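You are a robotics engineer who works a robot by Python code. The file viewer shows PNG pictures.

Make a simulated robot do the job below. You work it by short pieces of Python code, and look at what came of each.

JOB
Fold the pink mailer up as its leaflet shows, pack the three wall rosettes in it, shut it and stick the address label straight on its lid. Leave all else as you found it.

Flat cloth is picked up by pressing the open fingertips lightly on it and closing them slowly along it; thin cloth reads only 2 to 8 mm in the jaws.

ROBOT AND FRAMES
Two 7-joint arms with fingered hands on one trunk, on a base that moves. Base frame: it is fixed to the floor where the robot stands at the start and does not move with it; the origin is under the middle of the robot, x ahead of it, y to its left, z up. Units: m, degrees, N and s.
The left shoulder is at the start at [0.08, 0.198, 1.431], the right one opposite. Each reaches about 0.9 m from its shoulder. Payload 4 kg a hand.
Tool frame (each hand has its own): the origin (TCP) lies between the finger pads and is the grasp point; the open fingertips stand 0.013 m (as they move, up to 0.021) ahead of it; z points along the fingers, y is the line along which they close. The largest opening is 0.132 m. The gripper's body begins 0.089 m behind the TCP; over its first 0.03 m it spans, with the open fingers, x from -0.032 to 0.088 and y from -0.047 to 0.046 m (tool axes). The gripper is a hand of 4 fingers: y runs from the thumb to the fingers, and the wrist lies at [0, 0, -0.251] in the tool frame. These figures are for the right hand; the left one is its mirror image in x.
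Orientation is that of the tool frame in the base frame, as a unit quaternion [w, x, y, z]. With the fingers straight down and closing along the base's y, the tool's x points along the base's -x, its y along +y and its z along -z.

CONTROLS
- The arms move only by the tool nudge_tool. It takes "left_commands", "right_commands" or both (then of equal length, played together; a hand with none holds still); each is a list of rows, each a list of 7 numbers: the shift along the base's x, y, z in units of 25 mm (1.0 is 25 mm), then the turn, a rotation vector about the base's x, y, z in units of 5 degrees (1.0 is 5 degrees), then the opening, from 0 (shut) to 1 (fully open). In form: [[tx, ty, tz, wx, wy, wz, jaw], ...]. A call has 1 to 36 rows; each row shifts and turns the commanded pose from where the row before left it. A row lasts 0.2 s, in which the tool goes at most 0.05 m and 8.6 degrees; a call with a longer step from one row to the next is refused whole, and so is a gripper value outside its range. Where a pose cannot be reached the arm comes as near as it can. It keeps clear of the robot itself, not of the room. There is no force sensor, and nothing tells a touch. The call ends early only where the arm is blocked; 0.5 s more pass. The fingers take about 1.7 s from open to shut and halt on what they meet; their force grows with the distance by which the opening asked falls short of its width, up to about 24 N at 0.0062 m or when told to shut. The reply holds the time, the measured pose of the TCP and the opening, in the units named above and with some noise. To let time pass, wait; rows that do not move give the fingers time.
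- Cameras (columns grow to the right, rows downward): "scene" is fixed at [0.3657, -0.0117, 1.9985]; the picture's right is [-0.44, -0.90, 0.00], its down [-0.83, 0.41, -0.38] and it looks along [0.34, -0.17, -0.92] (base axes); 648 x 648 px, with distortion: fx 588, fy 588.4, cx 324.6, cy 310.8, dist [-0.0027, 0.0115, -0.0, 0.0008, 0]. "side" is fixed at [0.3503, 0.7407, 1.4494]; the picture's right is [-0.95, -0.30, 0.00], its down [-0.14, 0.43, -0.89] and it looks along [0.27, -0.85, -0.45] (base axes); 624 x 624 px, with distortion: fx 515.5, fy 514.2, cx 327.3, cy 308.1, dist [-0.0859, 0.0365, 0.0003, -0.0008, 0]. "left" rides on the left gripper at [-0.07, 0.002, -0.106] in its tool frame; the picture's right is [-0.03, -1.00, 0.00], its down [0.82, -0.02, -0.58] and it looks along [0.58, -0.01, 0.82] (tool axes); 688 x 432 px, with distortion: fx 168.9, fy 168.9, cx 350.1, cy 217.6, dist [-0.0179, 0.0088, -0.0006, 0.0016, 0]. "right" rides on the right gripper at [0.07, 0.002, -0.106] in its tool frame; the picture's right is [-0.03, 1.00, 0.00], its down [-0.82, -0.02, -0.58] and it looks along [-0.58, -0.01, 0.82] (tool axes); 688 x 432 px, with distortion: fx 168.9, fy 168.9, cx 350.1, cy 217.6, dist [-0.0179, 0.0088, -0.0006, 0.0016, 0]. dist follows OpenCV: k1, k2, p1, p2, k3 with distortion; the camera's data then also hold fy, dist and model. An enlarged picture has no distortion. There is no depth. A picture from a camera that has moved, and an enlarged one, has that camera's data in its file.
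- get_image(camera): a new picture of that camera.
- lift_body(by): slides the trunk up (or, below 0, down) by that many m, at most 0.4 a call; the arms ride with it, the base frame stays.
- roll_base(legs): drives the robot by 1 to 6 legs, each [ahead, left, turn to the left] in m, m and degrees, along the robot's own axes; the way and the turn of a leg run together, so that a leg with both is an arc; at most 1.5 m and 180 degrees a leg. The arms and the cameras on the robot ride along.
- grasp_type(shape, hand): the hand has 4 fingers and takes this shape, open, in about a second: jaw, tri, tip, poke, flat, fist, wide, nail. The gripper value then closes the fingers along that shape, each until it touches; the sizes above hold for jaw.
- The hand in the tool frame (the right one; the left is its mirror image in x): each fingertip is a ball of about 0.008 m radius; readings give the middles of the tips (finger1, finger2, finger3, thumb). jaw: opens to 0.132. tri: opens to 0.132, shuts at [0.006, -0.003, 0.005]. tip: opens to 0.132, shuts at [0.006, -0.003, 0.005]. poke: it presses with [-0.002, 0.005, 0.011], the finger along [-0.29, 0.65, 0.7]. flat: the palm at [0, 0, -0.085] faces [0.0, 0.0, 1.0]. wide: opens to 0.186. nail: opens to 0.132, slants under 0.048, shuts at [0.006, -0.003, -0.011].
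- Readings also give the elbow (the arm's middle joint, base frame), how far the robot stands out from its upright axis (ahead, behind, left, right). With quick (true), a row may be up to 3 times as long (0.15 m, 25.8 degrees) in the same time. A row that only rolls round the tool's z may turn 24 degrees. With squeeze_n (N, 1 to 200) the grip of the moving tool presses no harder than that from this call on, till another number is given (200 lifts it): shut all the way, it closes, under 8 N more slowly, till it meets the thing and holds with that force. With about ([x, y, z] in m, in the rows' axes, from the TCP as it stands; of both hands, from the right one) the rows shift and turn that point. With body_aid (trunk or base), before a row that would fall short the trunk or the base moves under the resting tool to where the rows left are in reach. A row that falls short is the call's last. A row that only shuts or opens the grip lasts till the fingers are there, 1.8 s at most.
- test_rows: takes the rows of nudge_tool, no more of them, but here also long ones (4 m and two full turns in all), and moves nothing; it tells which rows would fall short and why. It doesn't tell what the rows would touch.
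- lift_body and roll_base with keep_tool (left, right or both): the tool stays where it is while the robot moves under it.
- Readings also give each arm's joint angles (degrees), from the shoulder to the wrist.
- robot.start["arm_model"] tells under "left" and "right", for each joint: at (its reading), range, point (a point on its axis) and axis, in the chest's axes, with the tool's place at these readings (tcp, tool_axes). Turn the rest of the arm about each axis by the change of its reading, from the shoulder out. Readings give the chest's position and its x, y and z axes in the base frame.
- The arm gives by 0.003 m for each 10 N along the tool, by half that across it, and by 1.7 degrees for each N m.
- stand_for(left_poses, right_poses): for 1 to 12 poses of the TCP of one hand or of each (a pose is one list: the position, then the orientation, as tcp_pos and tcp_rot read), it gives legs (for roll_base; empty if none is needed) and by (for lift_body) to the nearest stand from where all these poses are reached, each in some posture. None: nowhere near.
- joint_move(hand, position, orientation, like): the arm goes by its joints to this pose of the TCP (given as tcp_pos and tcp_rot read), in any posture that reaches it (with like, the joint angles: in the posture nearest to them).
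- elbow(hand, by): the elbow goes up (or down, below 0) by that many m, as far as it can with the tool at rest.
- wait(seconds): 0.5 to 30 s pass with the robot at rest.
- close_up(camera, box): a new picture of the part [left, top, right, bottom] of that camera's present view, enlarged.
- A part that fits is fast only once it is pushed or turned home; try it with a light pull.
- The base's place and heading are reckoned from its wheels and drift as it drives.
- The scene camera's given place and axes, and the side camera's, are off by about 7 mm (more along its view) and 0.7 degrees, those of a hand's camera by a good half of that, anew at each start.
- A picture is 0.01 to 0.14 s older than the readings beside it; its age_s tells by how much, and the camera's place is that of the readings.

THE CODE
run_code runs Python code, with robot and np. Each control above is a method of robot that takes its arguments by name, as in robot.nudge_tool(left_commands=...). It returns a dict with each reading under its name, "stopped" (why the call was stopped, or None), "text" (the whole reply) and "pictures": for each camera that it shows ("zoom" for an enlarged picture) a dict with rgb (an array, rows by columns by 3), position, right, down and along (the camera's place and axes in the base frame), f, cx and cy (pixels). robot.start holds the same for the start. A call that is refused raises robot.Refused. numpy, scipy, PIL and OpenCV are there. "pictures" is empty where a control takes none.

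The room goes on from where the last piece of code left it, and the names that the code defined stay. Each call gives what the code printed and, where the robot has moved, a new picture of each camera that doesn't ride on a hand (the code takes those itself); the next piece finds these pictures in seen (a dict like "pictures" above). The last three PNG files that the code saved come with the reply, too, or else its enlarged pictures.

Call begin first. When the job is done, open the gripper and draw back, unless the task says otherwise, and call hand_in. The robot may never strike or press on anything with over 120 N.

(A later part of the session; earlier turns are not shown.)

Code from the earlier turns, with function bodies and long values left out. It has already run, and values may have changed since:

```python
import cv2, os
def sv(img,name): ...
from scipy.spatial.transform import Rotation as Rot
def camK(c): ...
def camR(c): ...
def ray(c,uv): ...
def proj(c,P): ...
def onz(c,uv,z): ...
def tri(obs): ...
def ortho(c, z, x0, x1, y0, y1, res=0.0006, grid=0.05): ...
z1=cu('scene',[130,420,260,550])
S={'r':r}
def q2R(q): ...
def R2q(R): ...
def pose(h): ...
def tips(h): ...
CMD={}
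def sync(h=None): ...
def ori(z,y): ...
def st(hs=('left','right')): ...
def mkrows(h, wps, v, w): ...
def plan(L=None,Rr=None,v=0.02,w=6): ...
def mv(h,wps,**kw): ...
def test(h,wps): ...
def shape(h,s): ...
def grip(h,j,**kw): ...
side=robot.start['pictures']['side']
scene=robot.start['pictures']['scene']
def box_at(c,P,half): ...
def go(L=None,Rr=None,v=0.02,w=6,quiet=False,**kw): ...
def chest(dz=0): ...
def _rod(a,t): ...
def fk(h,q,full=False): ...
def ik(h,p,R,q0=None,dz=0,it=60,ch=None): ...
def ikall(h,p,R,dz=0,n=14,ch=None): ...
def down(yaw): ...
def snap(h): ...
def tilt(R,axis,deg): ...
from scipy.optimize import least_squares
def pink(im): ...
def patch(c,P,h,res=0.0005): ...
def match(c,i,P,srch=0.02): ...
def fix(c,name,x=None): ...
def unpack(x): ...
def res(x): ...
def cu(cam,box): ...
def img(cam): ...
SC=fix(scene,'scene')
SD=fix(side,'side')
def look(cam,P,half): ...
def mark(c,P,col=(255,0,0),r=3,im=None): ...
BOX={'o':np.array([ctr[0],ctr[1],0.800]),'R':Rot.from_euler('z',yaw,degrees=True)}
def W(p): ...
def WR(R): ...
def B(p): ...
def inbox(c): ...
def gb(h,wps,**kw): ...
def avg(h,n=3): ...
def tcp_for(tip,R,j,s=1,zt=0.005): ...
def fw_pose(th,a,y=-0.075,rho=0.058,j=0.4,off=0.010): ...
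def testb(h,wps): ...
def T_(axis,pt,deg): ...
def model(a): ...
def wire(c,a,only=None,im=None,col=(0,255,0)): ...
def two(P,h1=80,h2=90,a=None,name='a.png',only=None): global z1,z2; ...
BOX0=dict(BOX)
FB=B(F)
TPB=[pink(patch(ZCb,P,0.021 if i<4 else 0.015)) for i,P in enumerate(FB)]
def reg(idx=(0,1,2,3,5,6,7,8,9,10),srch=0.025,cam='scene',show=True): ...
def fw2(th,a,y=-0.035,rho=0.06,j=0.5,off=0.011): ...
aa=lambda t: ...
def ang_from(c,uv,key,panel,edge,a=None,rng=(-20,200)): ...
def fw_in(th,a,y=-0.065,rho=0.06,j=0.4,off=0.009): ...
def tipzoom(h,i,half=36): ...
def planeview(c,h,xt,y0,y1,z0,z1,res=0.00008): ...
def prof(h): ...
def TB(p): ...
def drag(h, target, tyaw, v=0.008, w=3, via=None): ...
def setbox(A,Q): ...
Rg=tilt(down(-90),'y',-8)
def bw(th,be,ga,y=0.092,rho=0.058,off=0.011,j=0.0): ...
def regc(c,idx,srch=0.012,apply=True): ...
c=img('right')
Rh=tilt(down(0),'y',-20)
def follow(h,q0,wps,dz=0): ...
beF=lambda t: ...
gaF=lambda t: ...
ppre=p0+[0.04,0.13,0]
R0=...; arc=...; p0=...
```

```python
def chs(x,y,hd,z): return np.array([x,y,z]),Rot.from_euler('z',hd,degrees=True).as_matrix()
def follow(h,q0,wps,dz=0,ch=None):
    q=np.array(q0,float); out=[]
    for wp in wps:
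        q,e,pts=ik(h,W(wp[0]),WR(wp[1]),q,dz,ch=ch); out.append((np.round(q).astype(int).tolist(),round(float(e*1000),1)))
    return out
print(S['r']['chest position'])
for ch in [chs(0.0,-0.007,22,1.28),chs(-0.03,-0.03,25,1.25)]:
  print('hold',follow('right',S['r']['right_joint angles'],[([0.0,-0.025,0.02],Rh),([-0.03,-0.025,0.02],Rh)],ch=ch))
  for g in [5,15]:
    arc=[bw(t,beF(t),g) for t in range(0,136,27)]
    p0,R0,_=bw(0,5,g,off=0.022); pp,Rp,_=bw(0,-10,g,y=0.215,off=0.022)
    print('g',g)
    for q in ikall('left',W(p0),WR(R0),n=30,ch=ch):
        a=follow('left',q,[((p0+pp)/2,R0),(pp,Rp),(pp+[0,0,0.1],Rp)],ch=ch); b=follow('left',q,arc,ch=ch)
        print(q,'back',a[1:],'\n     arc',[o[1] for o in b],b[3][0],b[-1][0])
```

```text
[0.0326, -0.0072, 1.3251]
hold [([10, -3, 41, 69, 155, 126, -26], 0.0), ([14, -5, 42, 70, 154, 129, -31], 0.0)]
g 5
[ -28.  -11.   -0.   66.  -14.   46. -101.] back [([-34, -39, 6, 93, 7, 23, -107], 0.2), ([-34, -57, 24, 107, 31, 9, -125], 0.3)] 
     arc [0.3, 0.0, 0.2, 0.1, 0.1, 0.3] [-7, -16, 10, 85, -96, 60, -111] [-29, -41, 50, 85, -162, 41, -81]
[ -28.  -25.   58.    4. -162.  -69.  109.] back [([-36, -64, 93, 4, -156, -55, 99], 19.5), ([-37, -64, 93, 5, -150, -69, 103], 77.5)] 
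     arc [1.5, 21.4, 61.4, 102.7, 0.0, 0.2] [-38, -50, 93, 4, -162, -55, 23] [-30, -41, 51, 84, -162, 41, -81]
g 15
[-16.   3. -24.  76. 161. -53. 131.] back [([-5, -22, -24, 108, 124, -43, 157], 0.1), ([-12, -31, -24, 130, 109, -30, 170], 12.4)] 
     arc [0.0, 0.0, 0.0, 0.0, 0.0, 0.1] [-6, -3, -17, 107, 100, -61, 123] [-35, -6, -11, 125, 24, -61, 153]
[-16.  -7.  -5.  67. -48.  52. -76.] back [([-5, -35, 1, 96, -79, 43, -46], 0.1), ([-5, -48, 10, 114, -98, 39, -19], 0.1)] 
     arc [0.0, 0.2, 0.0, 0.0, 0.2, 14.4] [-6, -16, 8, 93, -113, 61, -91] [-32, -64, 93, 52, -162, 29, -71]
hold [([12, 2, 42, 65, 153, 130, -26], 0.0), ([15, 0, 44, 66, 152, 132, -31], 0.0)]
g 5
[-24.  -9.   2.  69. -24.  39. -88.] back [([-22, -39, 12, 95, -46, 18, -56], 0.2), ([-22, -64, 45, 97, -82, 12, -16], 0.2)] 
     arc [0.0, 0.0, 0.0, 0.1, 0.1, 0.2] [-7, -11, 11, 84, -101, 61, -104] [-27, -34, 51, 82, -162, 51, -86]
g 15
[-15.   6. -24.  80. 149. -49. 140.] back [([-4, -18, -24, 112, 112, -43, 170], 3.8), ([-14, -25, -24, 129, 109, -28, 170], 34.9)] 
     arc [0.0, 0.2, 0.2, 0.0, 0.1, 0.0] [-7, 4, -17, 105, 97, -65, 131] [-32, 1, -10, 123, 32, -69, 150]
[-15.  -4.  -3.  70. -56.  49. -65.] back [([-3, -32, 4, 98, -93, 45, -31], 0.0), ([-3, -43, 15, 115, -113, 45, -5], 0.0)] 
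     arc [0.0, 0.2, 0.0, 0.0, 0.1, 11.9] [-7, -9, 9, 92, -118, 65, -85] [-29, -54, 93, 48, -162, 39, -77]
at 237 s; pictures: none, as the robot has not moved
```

```python
gb('right',[([-0.012,-0.025,0.06],Rh,1.0),([-0.02,-0.025,0.14],down(0),1.0)],v=0.012)
grip('left',0.0,quiet=True)
S['r']=robot.roll_base(legs=[[-0.04,0,0],[0,0,25]],keep_tool='right'); sync(); print(S['r']['text'])
S['r']=robot.lift_body(by=-0.05,keep_tool='right'); sync(); st()
robot.wait(seconds=0.5); c=img('right'); regc(c,range(23),apply=False); sv(wire(c,{'f':78}),'b.png')
```

```text
right p [ 0.5671 -0.0066  0.9392] err mm [ 2.3 -1.9 -0.8] rot err [-0.2  0.3 -0.1] w 0.1317 jaw q [-26.7, 14.9, 48.2, 47.8, 122.6, 144.4, -31.6]
t: 251.0
left_tcp_pos: [0.2733, 0.5404, 1.0803]
left_tcp_rot: [-0.619, 0.677, -0.382, -0.112]
left_grip_width: 0.0
left_shape: jaw
left_fingertips: [[-0.0182, 0.0043, 0.0051], [0.0182, 0.0052, 0.0049], [0.018, -0.0047, 0.0057], [-0.0181, -0.006, 0.0036]]
left_joint angles: [4.0, -28.1, 23.9, 125.8, 108.6, 71.5, -16.5]
left_elbow: [-0.0598, 0.1836, 1.0061]
right_tcp_pos: [0.5655, 0.0019, 0.9388]
right_tcp_rot: [-0.001, -0.699, 0.715, 0.001]
right_grip_width: 0.1317
right_shape: jaw
right_fingertips: [[0.0185, 0.0737, 0.0054], [-0.0181, 0.0748, 0.0052], [-0.0176, -0.0749, 0.0048], [0.0191, -0.0741, 0.0059]]
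right_joint angles: [2.1, -1.8, 61.3, 54.5, 117.2, 151.1, -41.2]
right_elbow: [0.2904, -0.1017, 1.1029]
trunk travel left (down, up): [-0.732, 0.108]
robot x, y, heading: [-0.0093, -0.0083, 22.4]
stands out: [0.619, 0.275, 0.425, 0.304]
chest position: [-0.0066, -0.0053, 1.3226]
chest axes: [[0.9238, 0.3829, -0.0017], [-0.3829, 0.9238, 0.0], [0.0015, 0.0007, 1.0]]
left p [0.2724 0.5396 1.0313] err mm [0. 0. 0.] rot err [0. 0. 0.] w 0.0 jaw q [3.9, -25.6, 19.4, 128.0, 108.5, 71.7, -16.7]
right p [0.5652 0.0018 0.9389] err mm [0. 0. 0.] rot err [0. 0. 0.] w 0.1317 jaw q [2.1, -2.5, 72.8, 46.7, 109.4, 159.9, -49.0]
hand box [0.5396 0.0219 0.8   ] 88.63 n 12 [0.6 0.7 0.2 0.2 0.1 2.4 1.6 0.8 2.5 0.3 3.8 3.2]
at 253 s; pictures: scene, side, b.png
```

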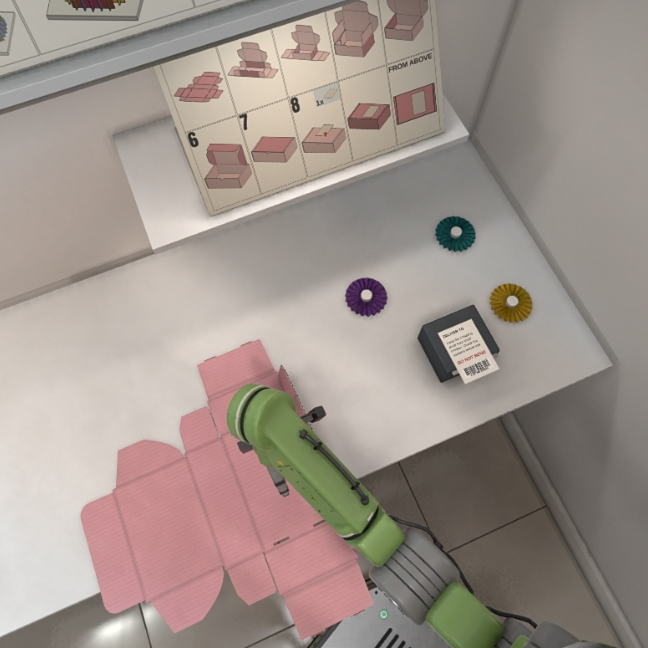

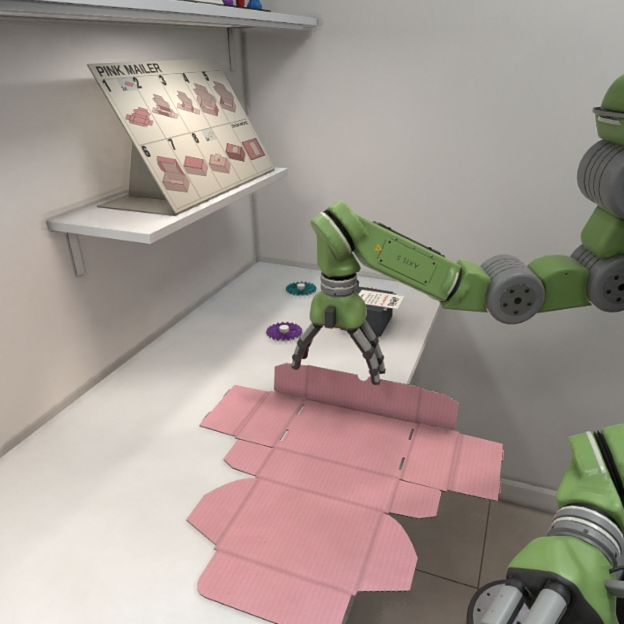

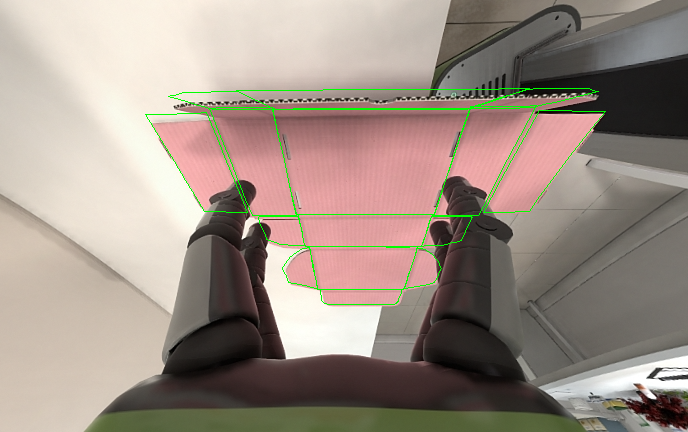

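```python
DR={'R':Rot.identity(),'t':np.zeros(3)}
_fix0=fix
def fix(c,name,x=None):
    d=_fix0(c,name,x)
    if name in('scene','side'):
        d['position']=DR['R'].apply(d['position'])+DR['t']
        for k in ['right','down','along']: d[k]=DR['R'].apply(d[k])
    return d
def add_drift(o_old,R_old,o_new,R_new):
    global SC,SD
    R=R_new*R_old.inv(); t=np.array(o_new)-R.apply(o_old); t[2]=0
    DR['R']=R*DR['R']; DR['t']=R.apply(DR['t'])+t
    for Bx in (BOX,BOX0): Bx['o']=R.apply(Bx['o'])+t; Bx['R']=R*Bx['R']
    SC=fix(scene,'scene'); SD=fix(side,'side')
ez=lambda d:Rot.from_euler('z',d,degrees=True)
add_drift([0.5411,0.0163,0.8],ez(87.86),[0.5396,0.0219,0.8],ez(88.63))
reg(idx=(0,1,2,3,7,8,9,10,15,16),srch=0.01)
gb('right',[([-0.012,-0.025,0.07],Rh,1.0),([0.0,-0.025,0.027],Rh,1.0)],v=0.012)
gb('right',[([0.0,-0.025,0.014],Rh,1.0)],v=0.004); print(B(tips('right')))
g=8; p0,R0,_=bw(0,5,g,off=0.022); pp,Rp,_=bw(0,-10,g,y=0.215,off=0.022)
q=follow('left',[-5,-40,10,105,-70,30,-40],[(pp+[0.03,0,0.10],Rp)]); print(q)
S['r']=robot.joint_move(hand='left',position=W(pp+[0.03,0,0.10]).tolist(),orientation=R2q(WR(Rp)),like=q[0][0]); sync('left'); st()
print(testb('left',[(pp,Rp),((pp+p0)/2,R0),(p0,R0)]+[bw(t,beF(t),g) for t in range(0,136,15)]))
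```

```text
box [0.5392 0.0211 0.8   ] 88.66 n 7 res mm [1.2 0.2 0.2 0.2 0.4 0.6 0.4]
right p [0.5655 0.0173 0.8273] err mm [ 1.3 -3.2  0.3] rot err [-0.2 -0.2  0.3] w 0.1317 jaw q [10.3, -2.1, 41.7, 69.1, 153.1, 129.2, -27.9]
right p [0.5655 0.0184 0.8214] err mm [ 1.3 -2.1  7.4] rot err [-0.5 -0.3  0.1] w 0.1317 jaw q [10.2, -1.4, 40.4, 68.5, 154.0, 127.4, -26.9]
[[-0.018   0.0492  0.0106]
 [ 0.0166  0.0485  0.0222]
 [ 0.0162 -0.1012  0.0231]
 [-0.017  -0.1008  0.01  ]]
[([-7, -52, 18, 111, -92, 29, -18], 0.1)]
left p [0.3197 0.1909 0.8644] err mm [0. 0. 0.] rot err [0. 0. 0.] w 0.0 jaw q [-7.1, -48.6, 10.7, 114.7, -92.6, 28.3, -16.9]
right p [0.5653 0.0182 0.8216] err mm [ 1.1 -2.3  7.6] rot err [-0.3 -0.1  0.1] w 0.131 jaw q [10.3, 0.5, 36.3, 71.2, 153.8, 128.4, -27.4]
every row is in reach
at 261 s; pictures: scene, side, 300_zoom.png
```

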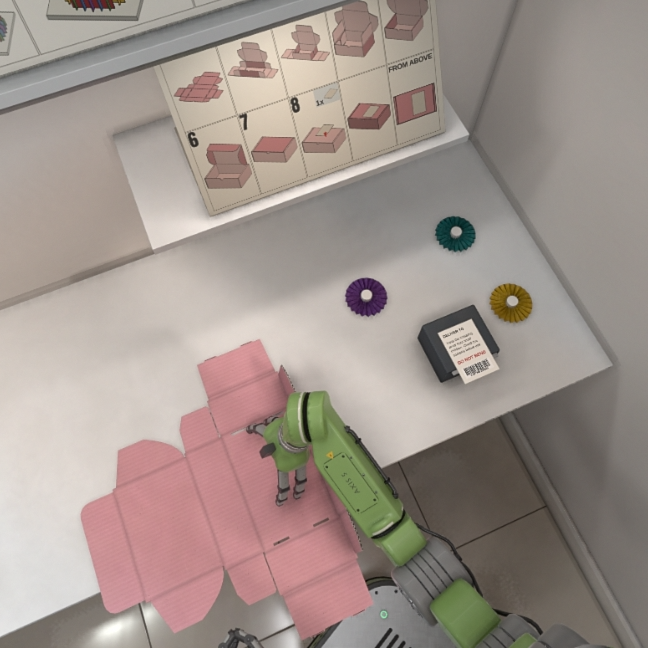

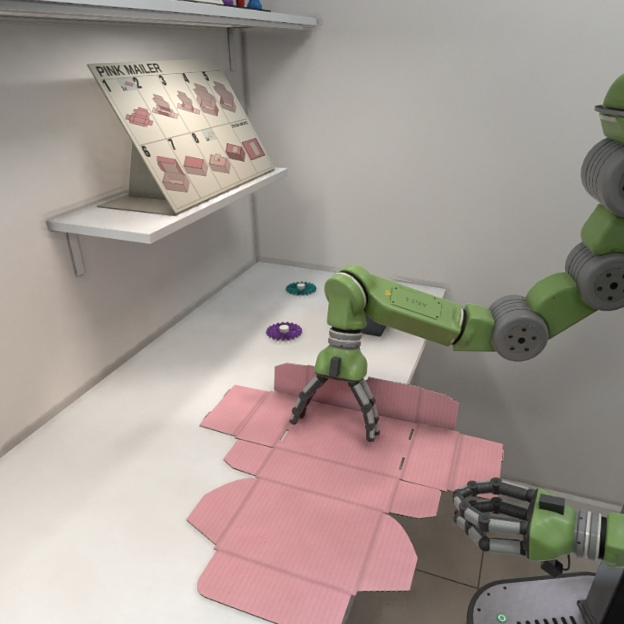

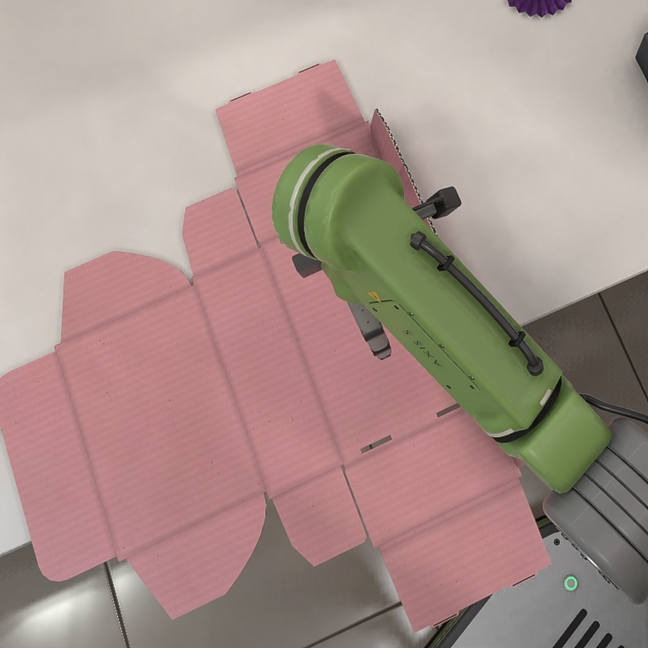

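```python
pq,_,_=bw(0,5,g,y=0.215,off=0.022)
gb('left',[(pp+[0.01,0,0],Rp),(pq,R0),(p0,R0)],v=0.012,w=4)
print(B(tips('left')))
two([0.1,0.08,0.0],130,130,None,'a.png')
gb('left',[bw(t,beF(t),g) for t in range(0,46,5)],v=0.006,w=3); st(['right'])
two([0.1,0.0,0.05],170,170,{'f':80,'b':45},'b.png')
```

```text
left p [0.447  0.1588 0.7597] err mm [-0.1  0.5 -1.9] rot err [-0.1 -0.  -0.1] w 0.0 jaw q [-24.7, -5.9, -7.5, 69.1, -23.3, 46.4, -92.8]
[[ 0.1302  0.0894 -0.058 ]
 [ 0.1299  0.0929 -0.0217]
 [ 0.1396  0.0907 -0.0219]
 [ 0.1407  0.0895 -0.058 ]]
left p [0.4519 0.1637 0.8184] err mm [ 0.4  2.1 -3.5] rot err [-0.3  0.1  0.3] w 0.0 jaw q [-12.3, -10.4, -3.0, 79.8, -60.0, 49.8, -105.3]
right p [0.566  0.0176 0.8232] err mm [ 1.8 -2.9  9.2] rot err [-0.5 -0.1  0.3] w 0.1314 jaw q [10.3, 0.3, 36.7, 71.3, 153.2, 128.9, -28.0]
at 271 s; pictures: scene, side, a.png, b.png
```

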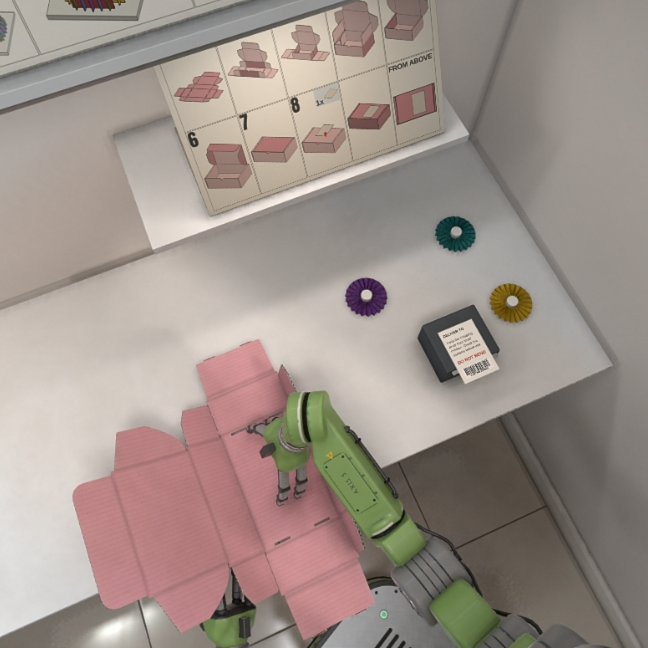

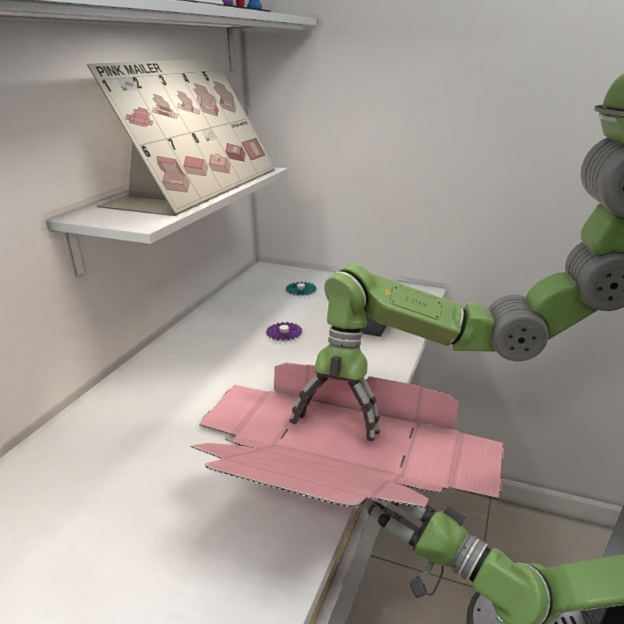

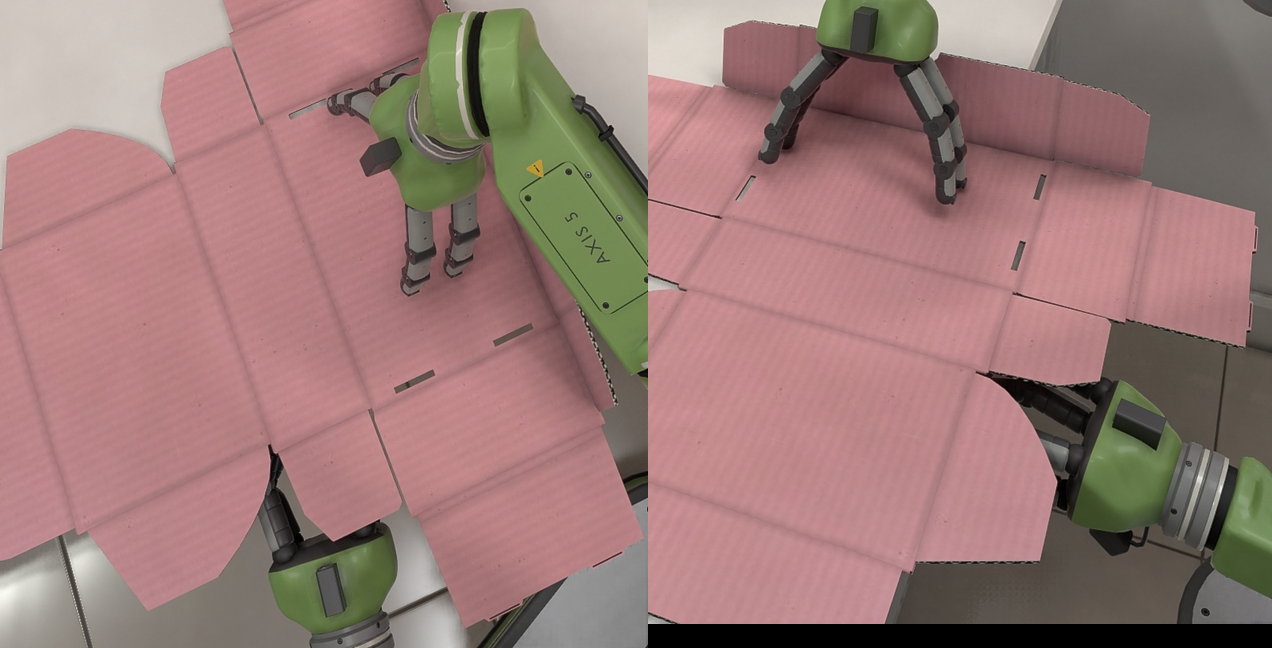

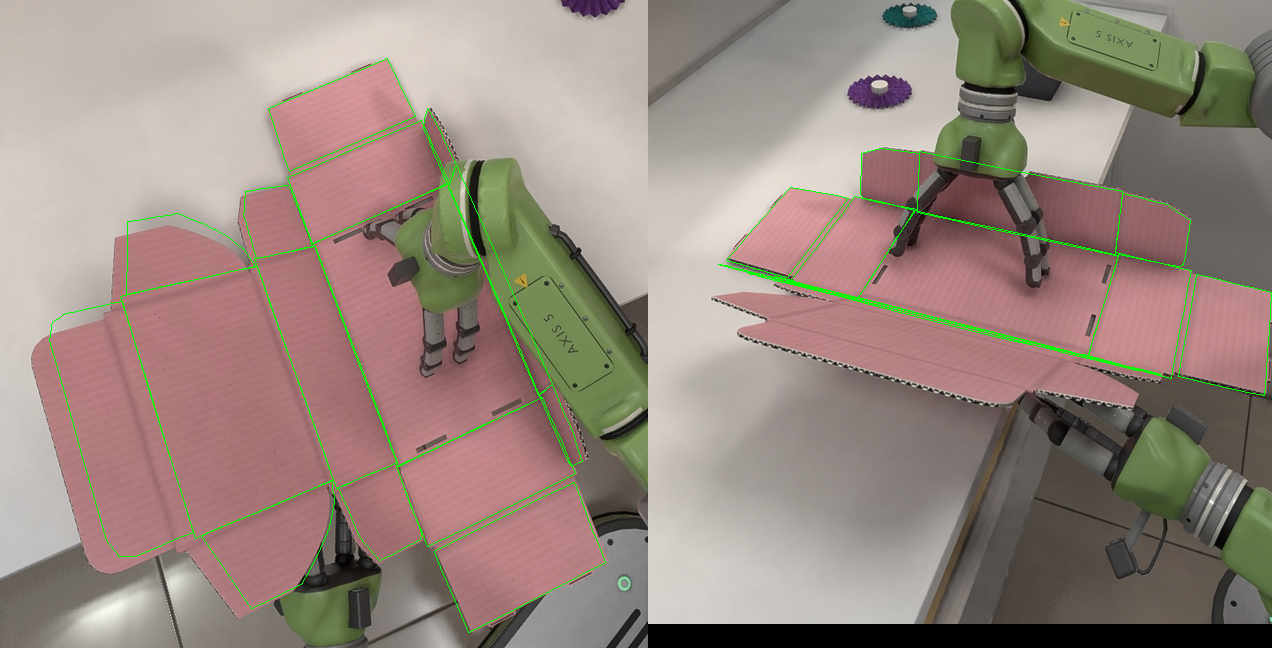

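```python
gb('right',[([0.0,-0.025,0.012],Rh,1.0)],v=0.004,quiet=True)
gb('left',[bw(t,beF(t),g) for t in range(50,101,5)],v=0.006,w=3); st(['right'])
two([0.05,0.0,0.1],170,190,{'f':80,'b':98},'b.png')
```

```text
left p [0.4557 0.1218 0.8624] err mm [ 0.   3.9 -0.8] rot err [-0.1 -0.3  0.1] w 0.0 jaw q [-10.9, -17.0, 9.4, 98.3, -121.8, 56.0, -96.7]
right p [0.5648 0.0188 0.8214] err mm [ 0.6 -1.7  9.4] rot err [-0.5 -0.   0.7] w 0.131 jaw q [10.3, 0.6, 36.4, 70.8, 153.3, 128.8, -28.1]
at 277 s; pictures: scene, side, b.png
```

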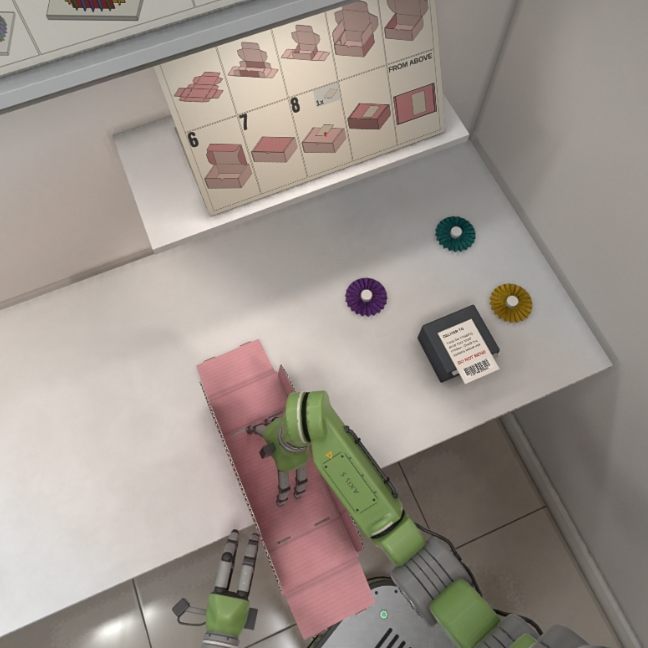

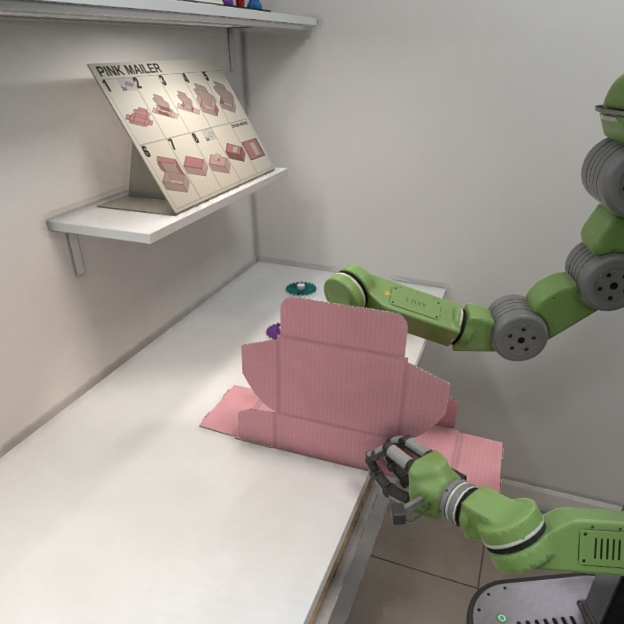

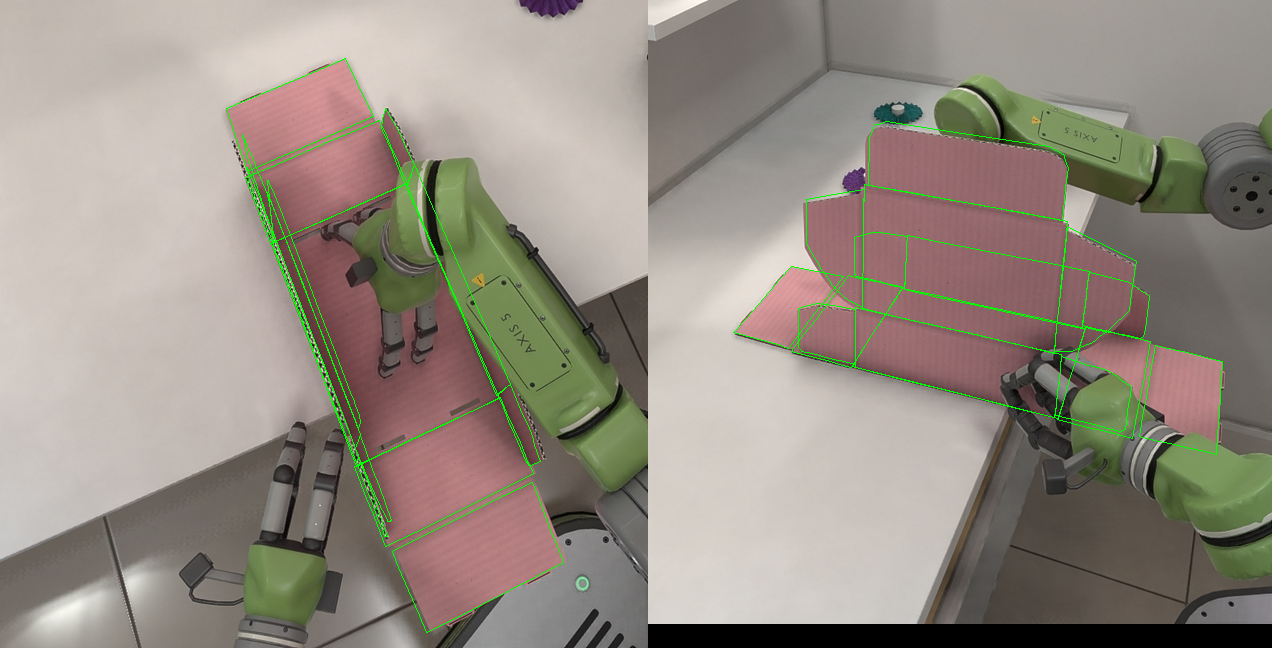

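```python
gb('left',[bw(t,beF(t),g) for t in range(90,44,-10)],v=0.008,w=4)
two([0.05,0.0,0.1],170,190,{'f':80,'b':55},'a.png')
Rh2=tilt(down(0),'y',-22)
gb('right',[([0.0,-0.025,0.028],Rh,1.0),([-0.027,-0.025,0.028],Rh2,1.0)],v=0.006)
gb('right',[([-0.027,-0.025,0.012],Rh2,1.0)],v=0.004); print(B(tips('right')))
gb('left',[bw(t,beF(t),g) for t in range(60,126,5)],v=0.006,w=3); st(['right'])
two([0.05,0.0,0.1],170,190,{'f':80,'b':122},'b.png'); sv(img('left')['rgb'],'c.png')
```

```text
left p [0.4511 0.1616 0.8247] err mm [-1.   2.1 -2.5] rot err [ 0.1  0.1 -0.4] w 0.0 jaw q [-10.5, -11.0, -1.4, 80.2, -66.8, 52.2, -105.6]
right p [ 0.5631 -0.0093  0.8282] err mm [-0.5 -2.9  0.2] rot err [-0.4 -0.   0.1] w 0.1303 jaw q [14.9, -2.3, 38.6, 73.0, 154.0, 131.8, -32.8]
right p [ 0.5639 -0.0077  0.8216] err mm [ 0.3 -1.3  9.6] rot err [-0.4 -0.1 -0.1] w 0.1302 jaw q [14.8, -1.4, 37.1, 72.2, 155.0, 129.7, -31.8]
[[-0.0427  0.0492  0.0098]
 [-0.0094  0.0494  0.0232]
 [-0.0102 -0.1003  0.0238]
 [-0.0434 -0.0993  0.0109]]
left p [0.4541 0.0924 0.8645] err mm [-0.9  2.1 -0.7] rot err [-0.  -0.4  0.2] w 0.0 jaw q [-24.4, -23.0, 18.0, 105.3, -157.7, 50.1, -78.5]
right p [ 0.5637 -0.0073  0.8217] err mm [ 0.1 -0.9  9.7] rot err [-0.7 -0.   0.3] w 0.1311 jaw q [14.7, -1.3, 37.7, 72.1, 154.2, 130.8, -32.7]
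at 291 s; pictures: scene, side, a.png, b.png, c.png
```

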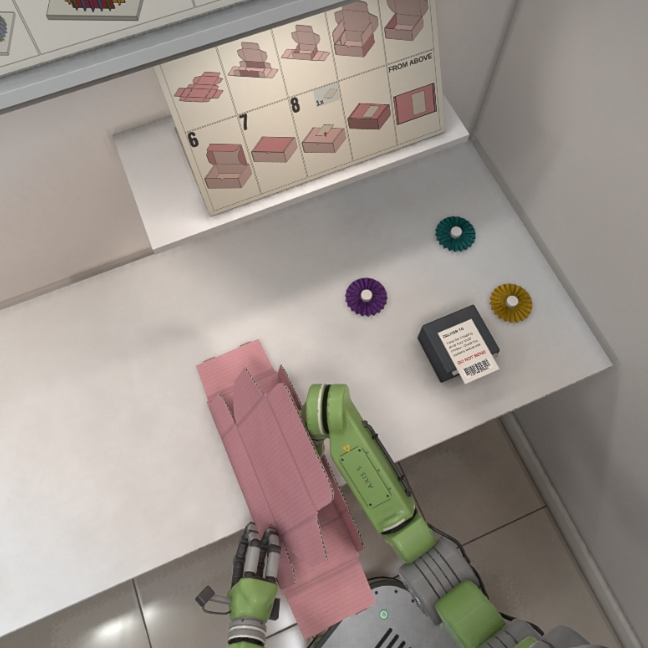

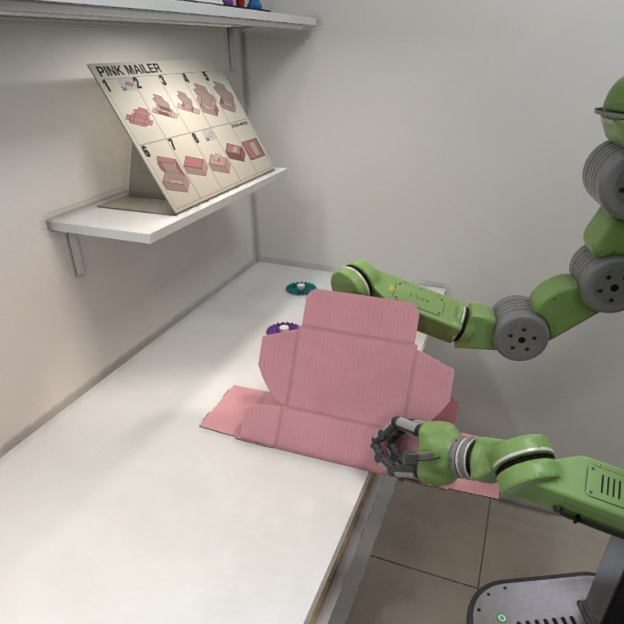

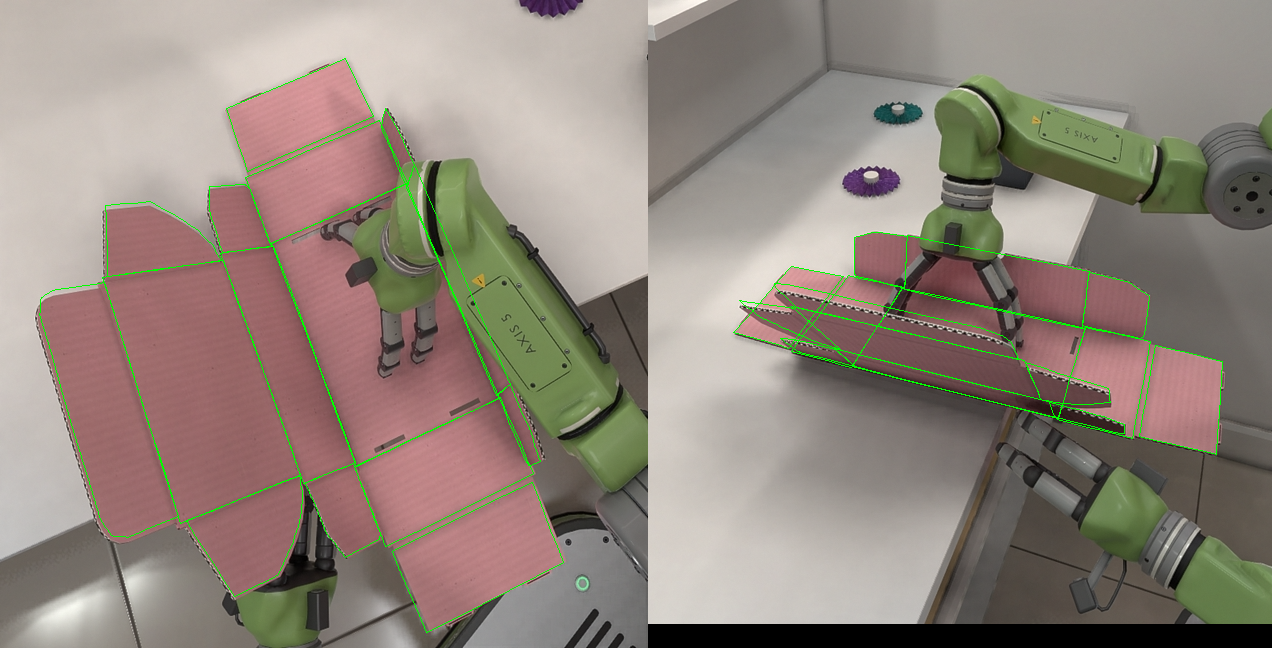

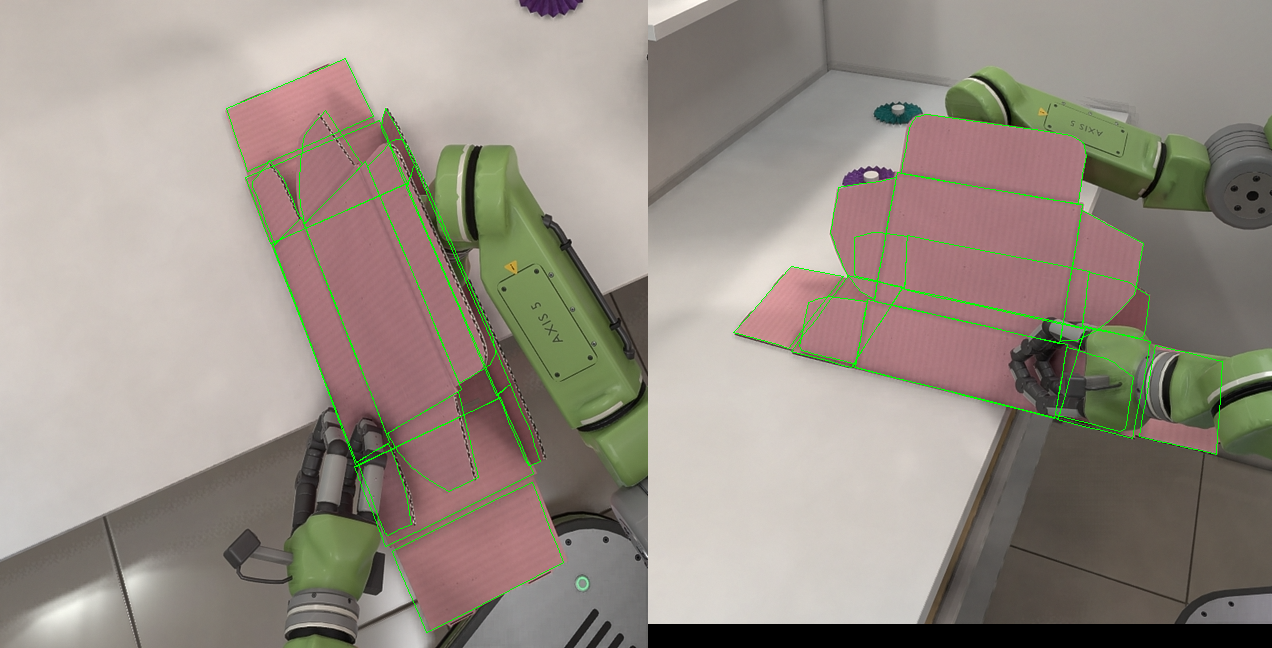

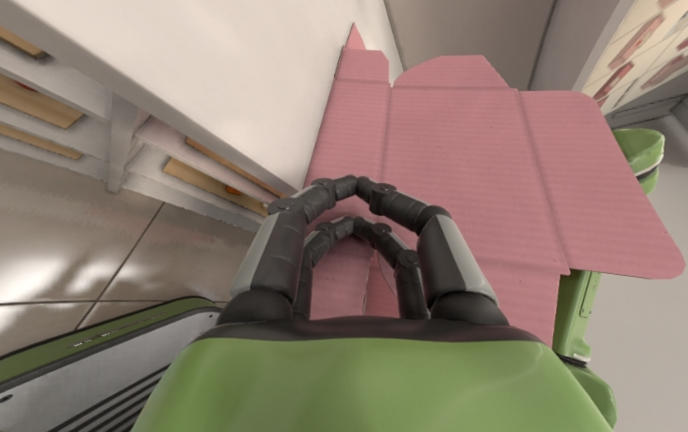

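```python
def bw2(t):
    p,R,j=bw(t,35,g); _,R2,_=bw(min(t,120),35,g); return (p+R.apply([0.018,0,0.005])-R2.apply([0.018,0,0.005]),R2,j)
gb('left',[bw2(128),bw2(132)],v=0.004,w=3); st(['right'])
two([0.05,0.0,0.1],170,190,{'f':80,'b':129,'l':-5},'a.png')
gb('left',[bw(t,beF(t),g) for t in range(120,69,-10)],v=0.006,w=3); S['r']=robot.wait(seconds=1.5)
two([0.05,0.0,0.1],170,190,{'f':80,'b':88},'b.png')
```

```text
left p [0.4532 0.089  0.861 ] err mm [-1.7  4.3  0.5] rot err [ 0.1 -0.3  0.1] w 0.0 jaw q [-23.5, -22.3, 16.5, 104.0, -150.9, 48.4, -80.2]
right p [ 0.5636 -0.0078  0.8215] err mm [ 0.  -1.4  9.5] rot err [-0.7 -0.1  0.5] w 0.131 jaw q [14.7, -1.3, 37.7, 72.0, 154.0, 130.9, -32.9]
left p [0.4546 0.1479 0.844 ] err mm [ 0.3  1.1 -2. ] rot err [ 0.  -0.3 -0.1] w 0.0 jaw q [-7.1, -12.8, 3.0, 85.8, -88.4, 56.9, -105.5]
at 299 s; pictures: scene, side, a.png, b.png
```

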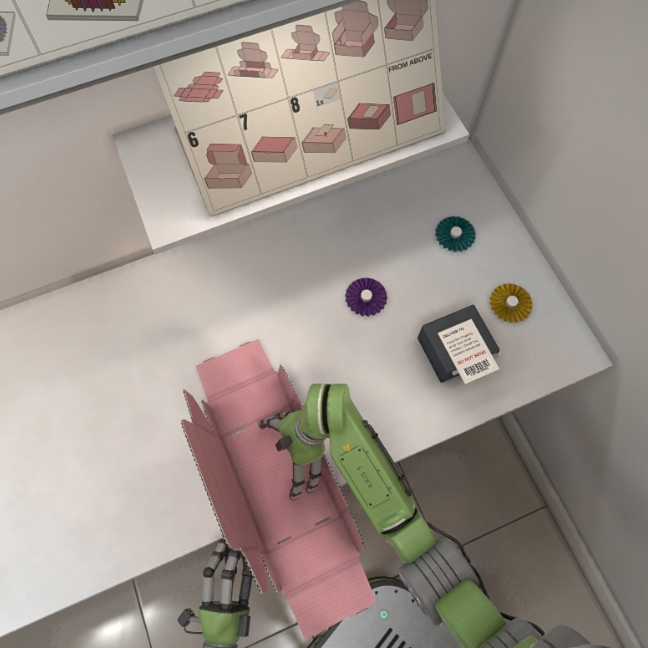

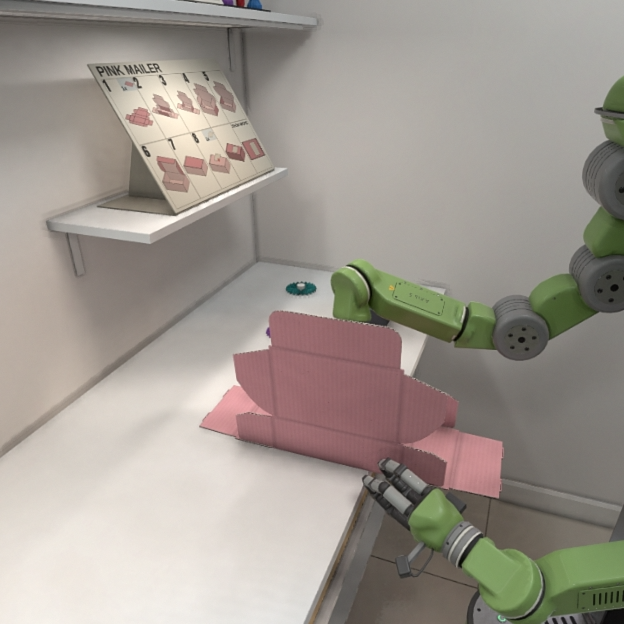

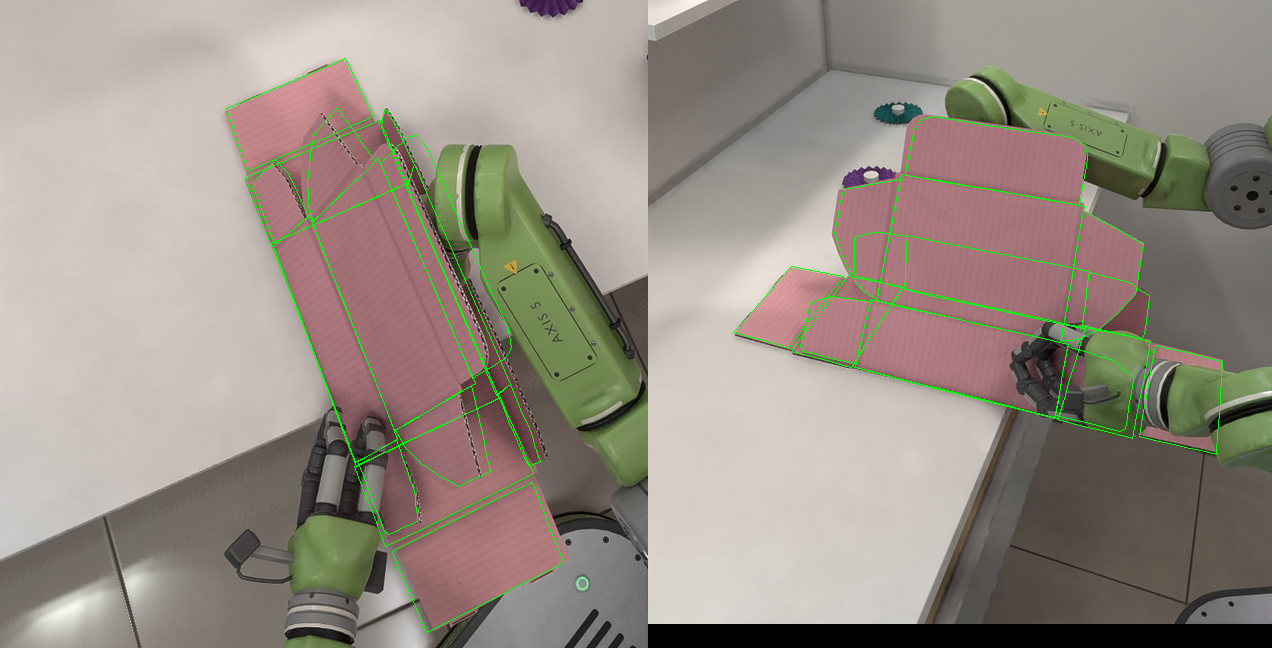

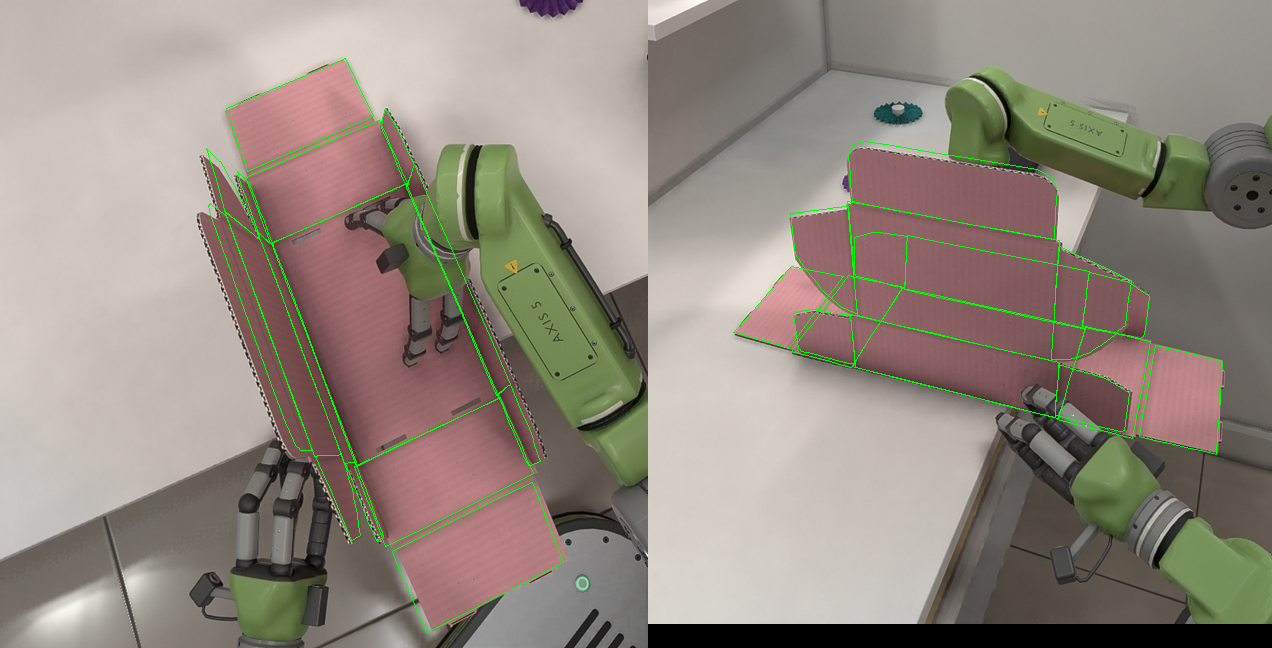

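```python
print(ang_from(z1,(233,320),'b','t',(3,4),rng=(70,100)))
gb('left',[bw(t,beF(t),g) for t in range(80,121,10)]+[bw2(128),bw2(133),bw2(136)],v=0.006,w=3)
gb('left',[bw(t,beF(t),g) for t in range(120,69,-10)],v=0.006,w=3); S['r']=robot.wait(seconds=1.5)
two([0.05,0.0,0.1],170,190,{'f':76,'b':89},'b.png')
```

```text
(np.float64(86.0), np.float64(0.5319636356769463))
left p [0.4532 0.0847 0.8588] err mm [-1.6  3.5  0.5] rot err [-0.  -0.5 -0. ] w 0.0 jaw q [-24.2, -22.8, 17.6, 102.8, -150.5, 47.2, -80.0]
left p [0.4541 0.1475 0.8432] err mm [-0.2  0.7 -2.8] rot err [-0.  -0.1 -0.1] w 0.0 jaw q [-7.0, -13.1, 4.0, 85.1, -88.5, 56.9, -105.4]
at 310 s; pictures: scene, side, b.png
```

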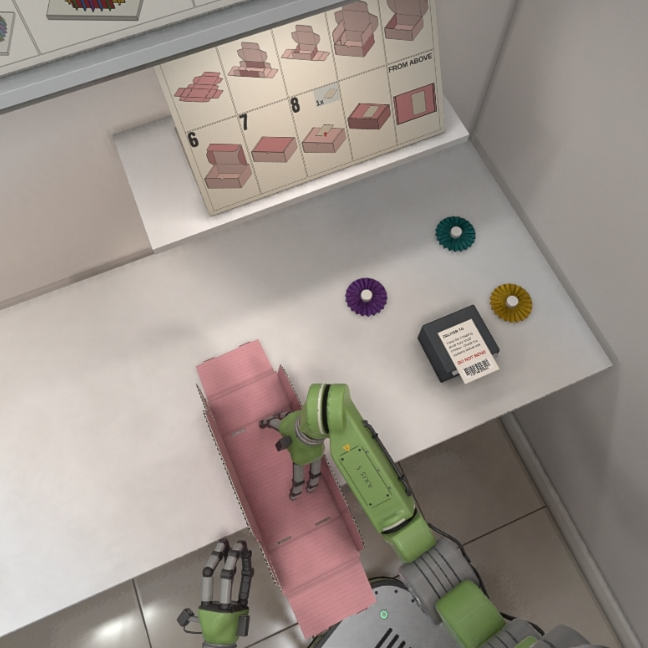

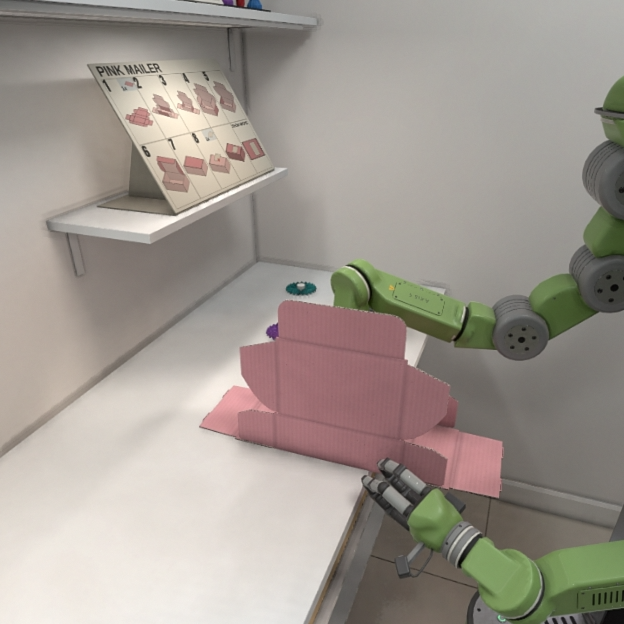

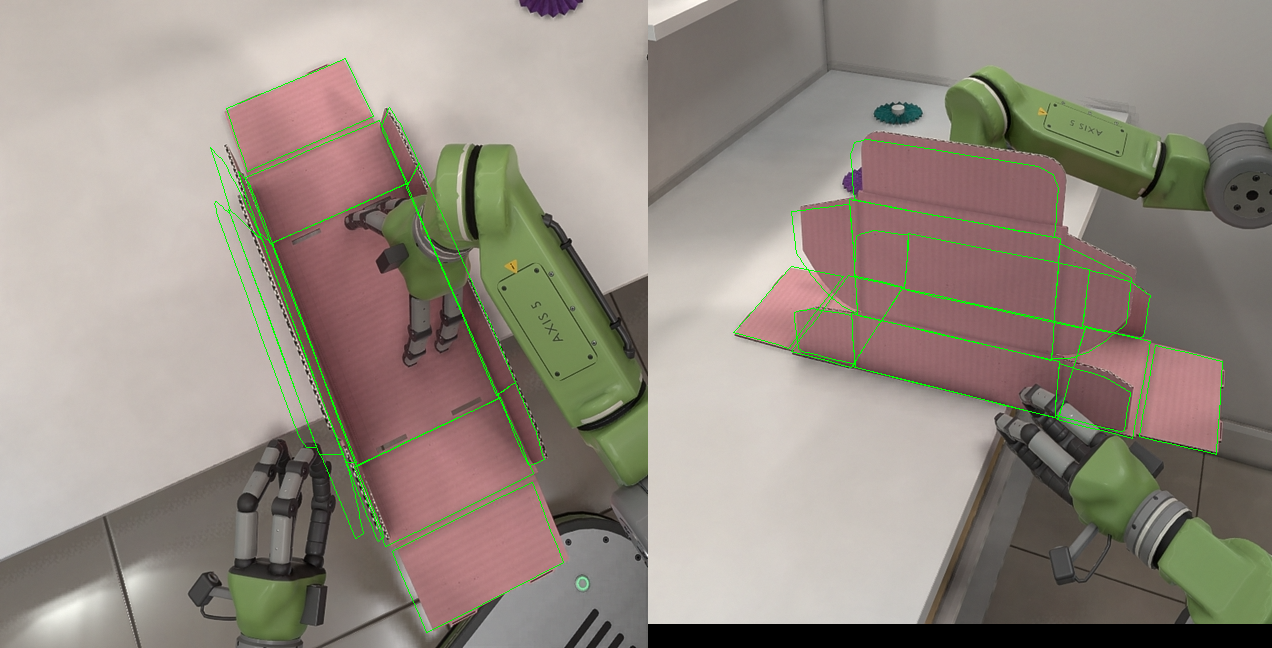

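```python
gb('left',[(B(CMD['left'][0])+[0.05,0.03,0.03],None),(B(CMD['left'][0])+[0.14,0.06,0.14],None),(B(CMD['left'][0])+[0.26,0.03,0.22],None)],v=0.02)
gb('right',[([-0.022,-0.025,0.03],Rh2,1.0),([-0.04,-0.025,0.075],Rh2,1.0),([-0.07,-0.02,0.125],tilt(down(0),'y',-12),0.4)],v=0.01)
gb('right',[([-0.10,0.0,0.125],Rg,0.3)],v=0.01,w=8)
reg(idx=(0,1,2,3,5,6,7,8),srch=0.01)
c=img('right'); sv(wire(c,{'f':76,'b':93}),'b.png')
two([0.0,0.0,0.05],170,190,{'f':76,'b':93},'a.png')
```

```text
left p [0.4313 0.4087 1.0617] err mm [ 0.9  1.3 -4.3] rot err [-0.  -0.2 -0.2] w 0.0 jaw q [33.2, 1.9, 20.4, 90.4, -121.1, 103.3, -78.6]
right p [ 0.558  -0.0521  0.9232] err mm [ 0.4 -2.8 -1.8] rot err [-0.2 -0.2 -0.1] w 0.0526 jaw q [15.1, -10.5, 69.1, 60.3, 125.4, 157.0, -52.9]
right p [ 0.5368 -0.0815  0.9247] err mm [-0.1 -2.7 -0.3] rot err [-0.1  0.2  0.1] w 0.0393 jaw q [16.7, -20.0, 80.8, 55.4, 123.3, 154.3, 35.3]
box [0.5391 0.0199 0.8   ] 89.64 n 8 res mm [0.6 0.1 0.1 0.1 0.8 0.2 0.3 0.5]
at 321 s; pictures: scene, side, b.png, a.png
```

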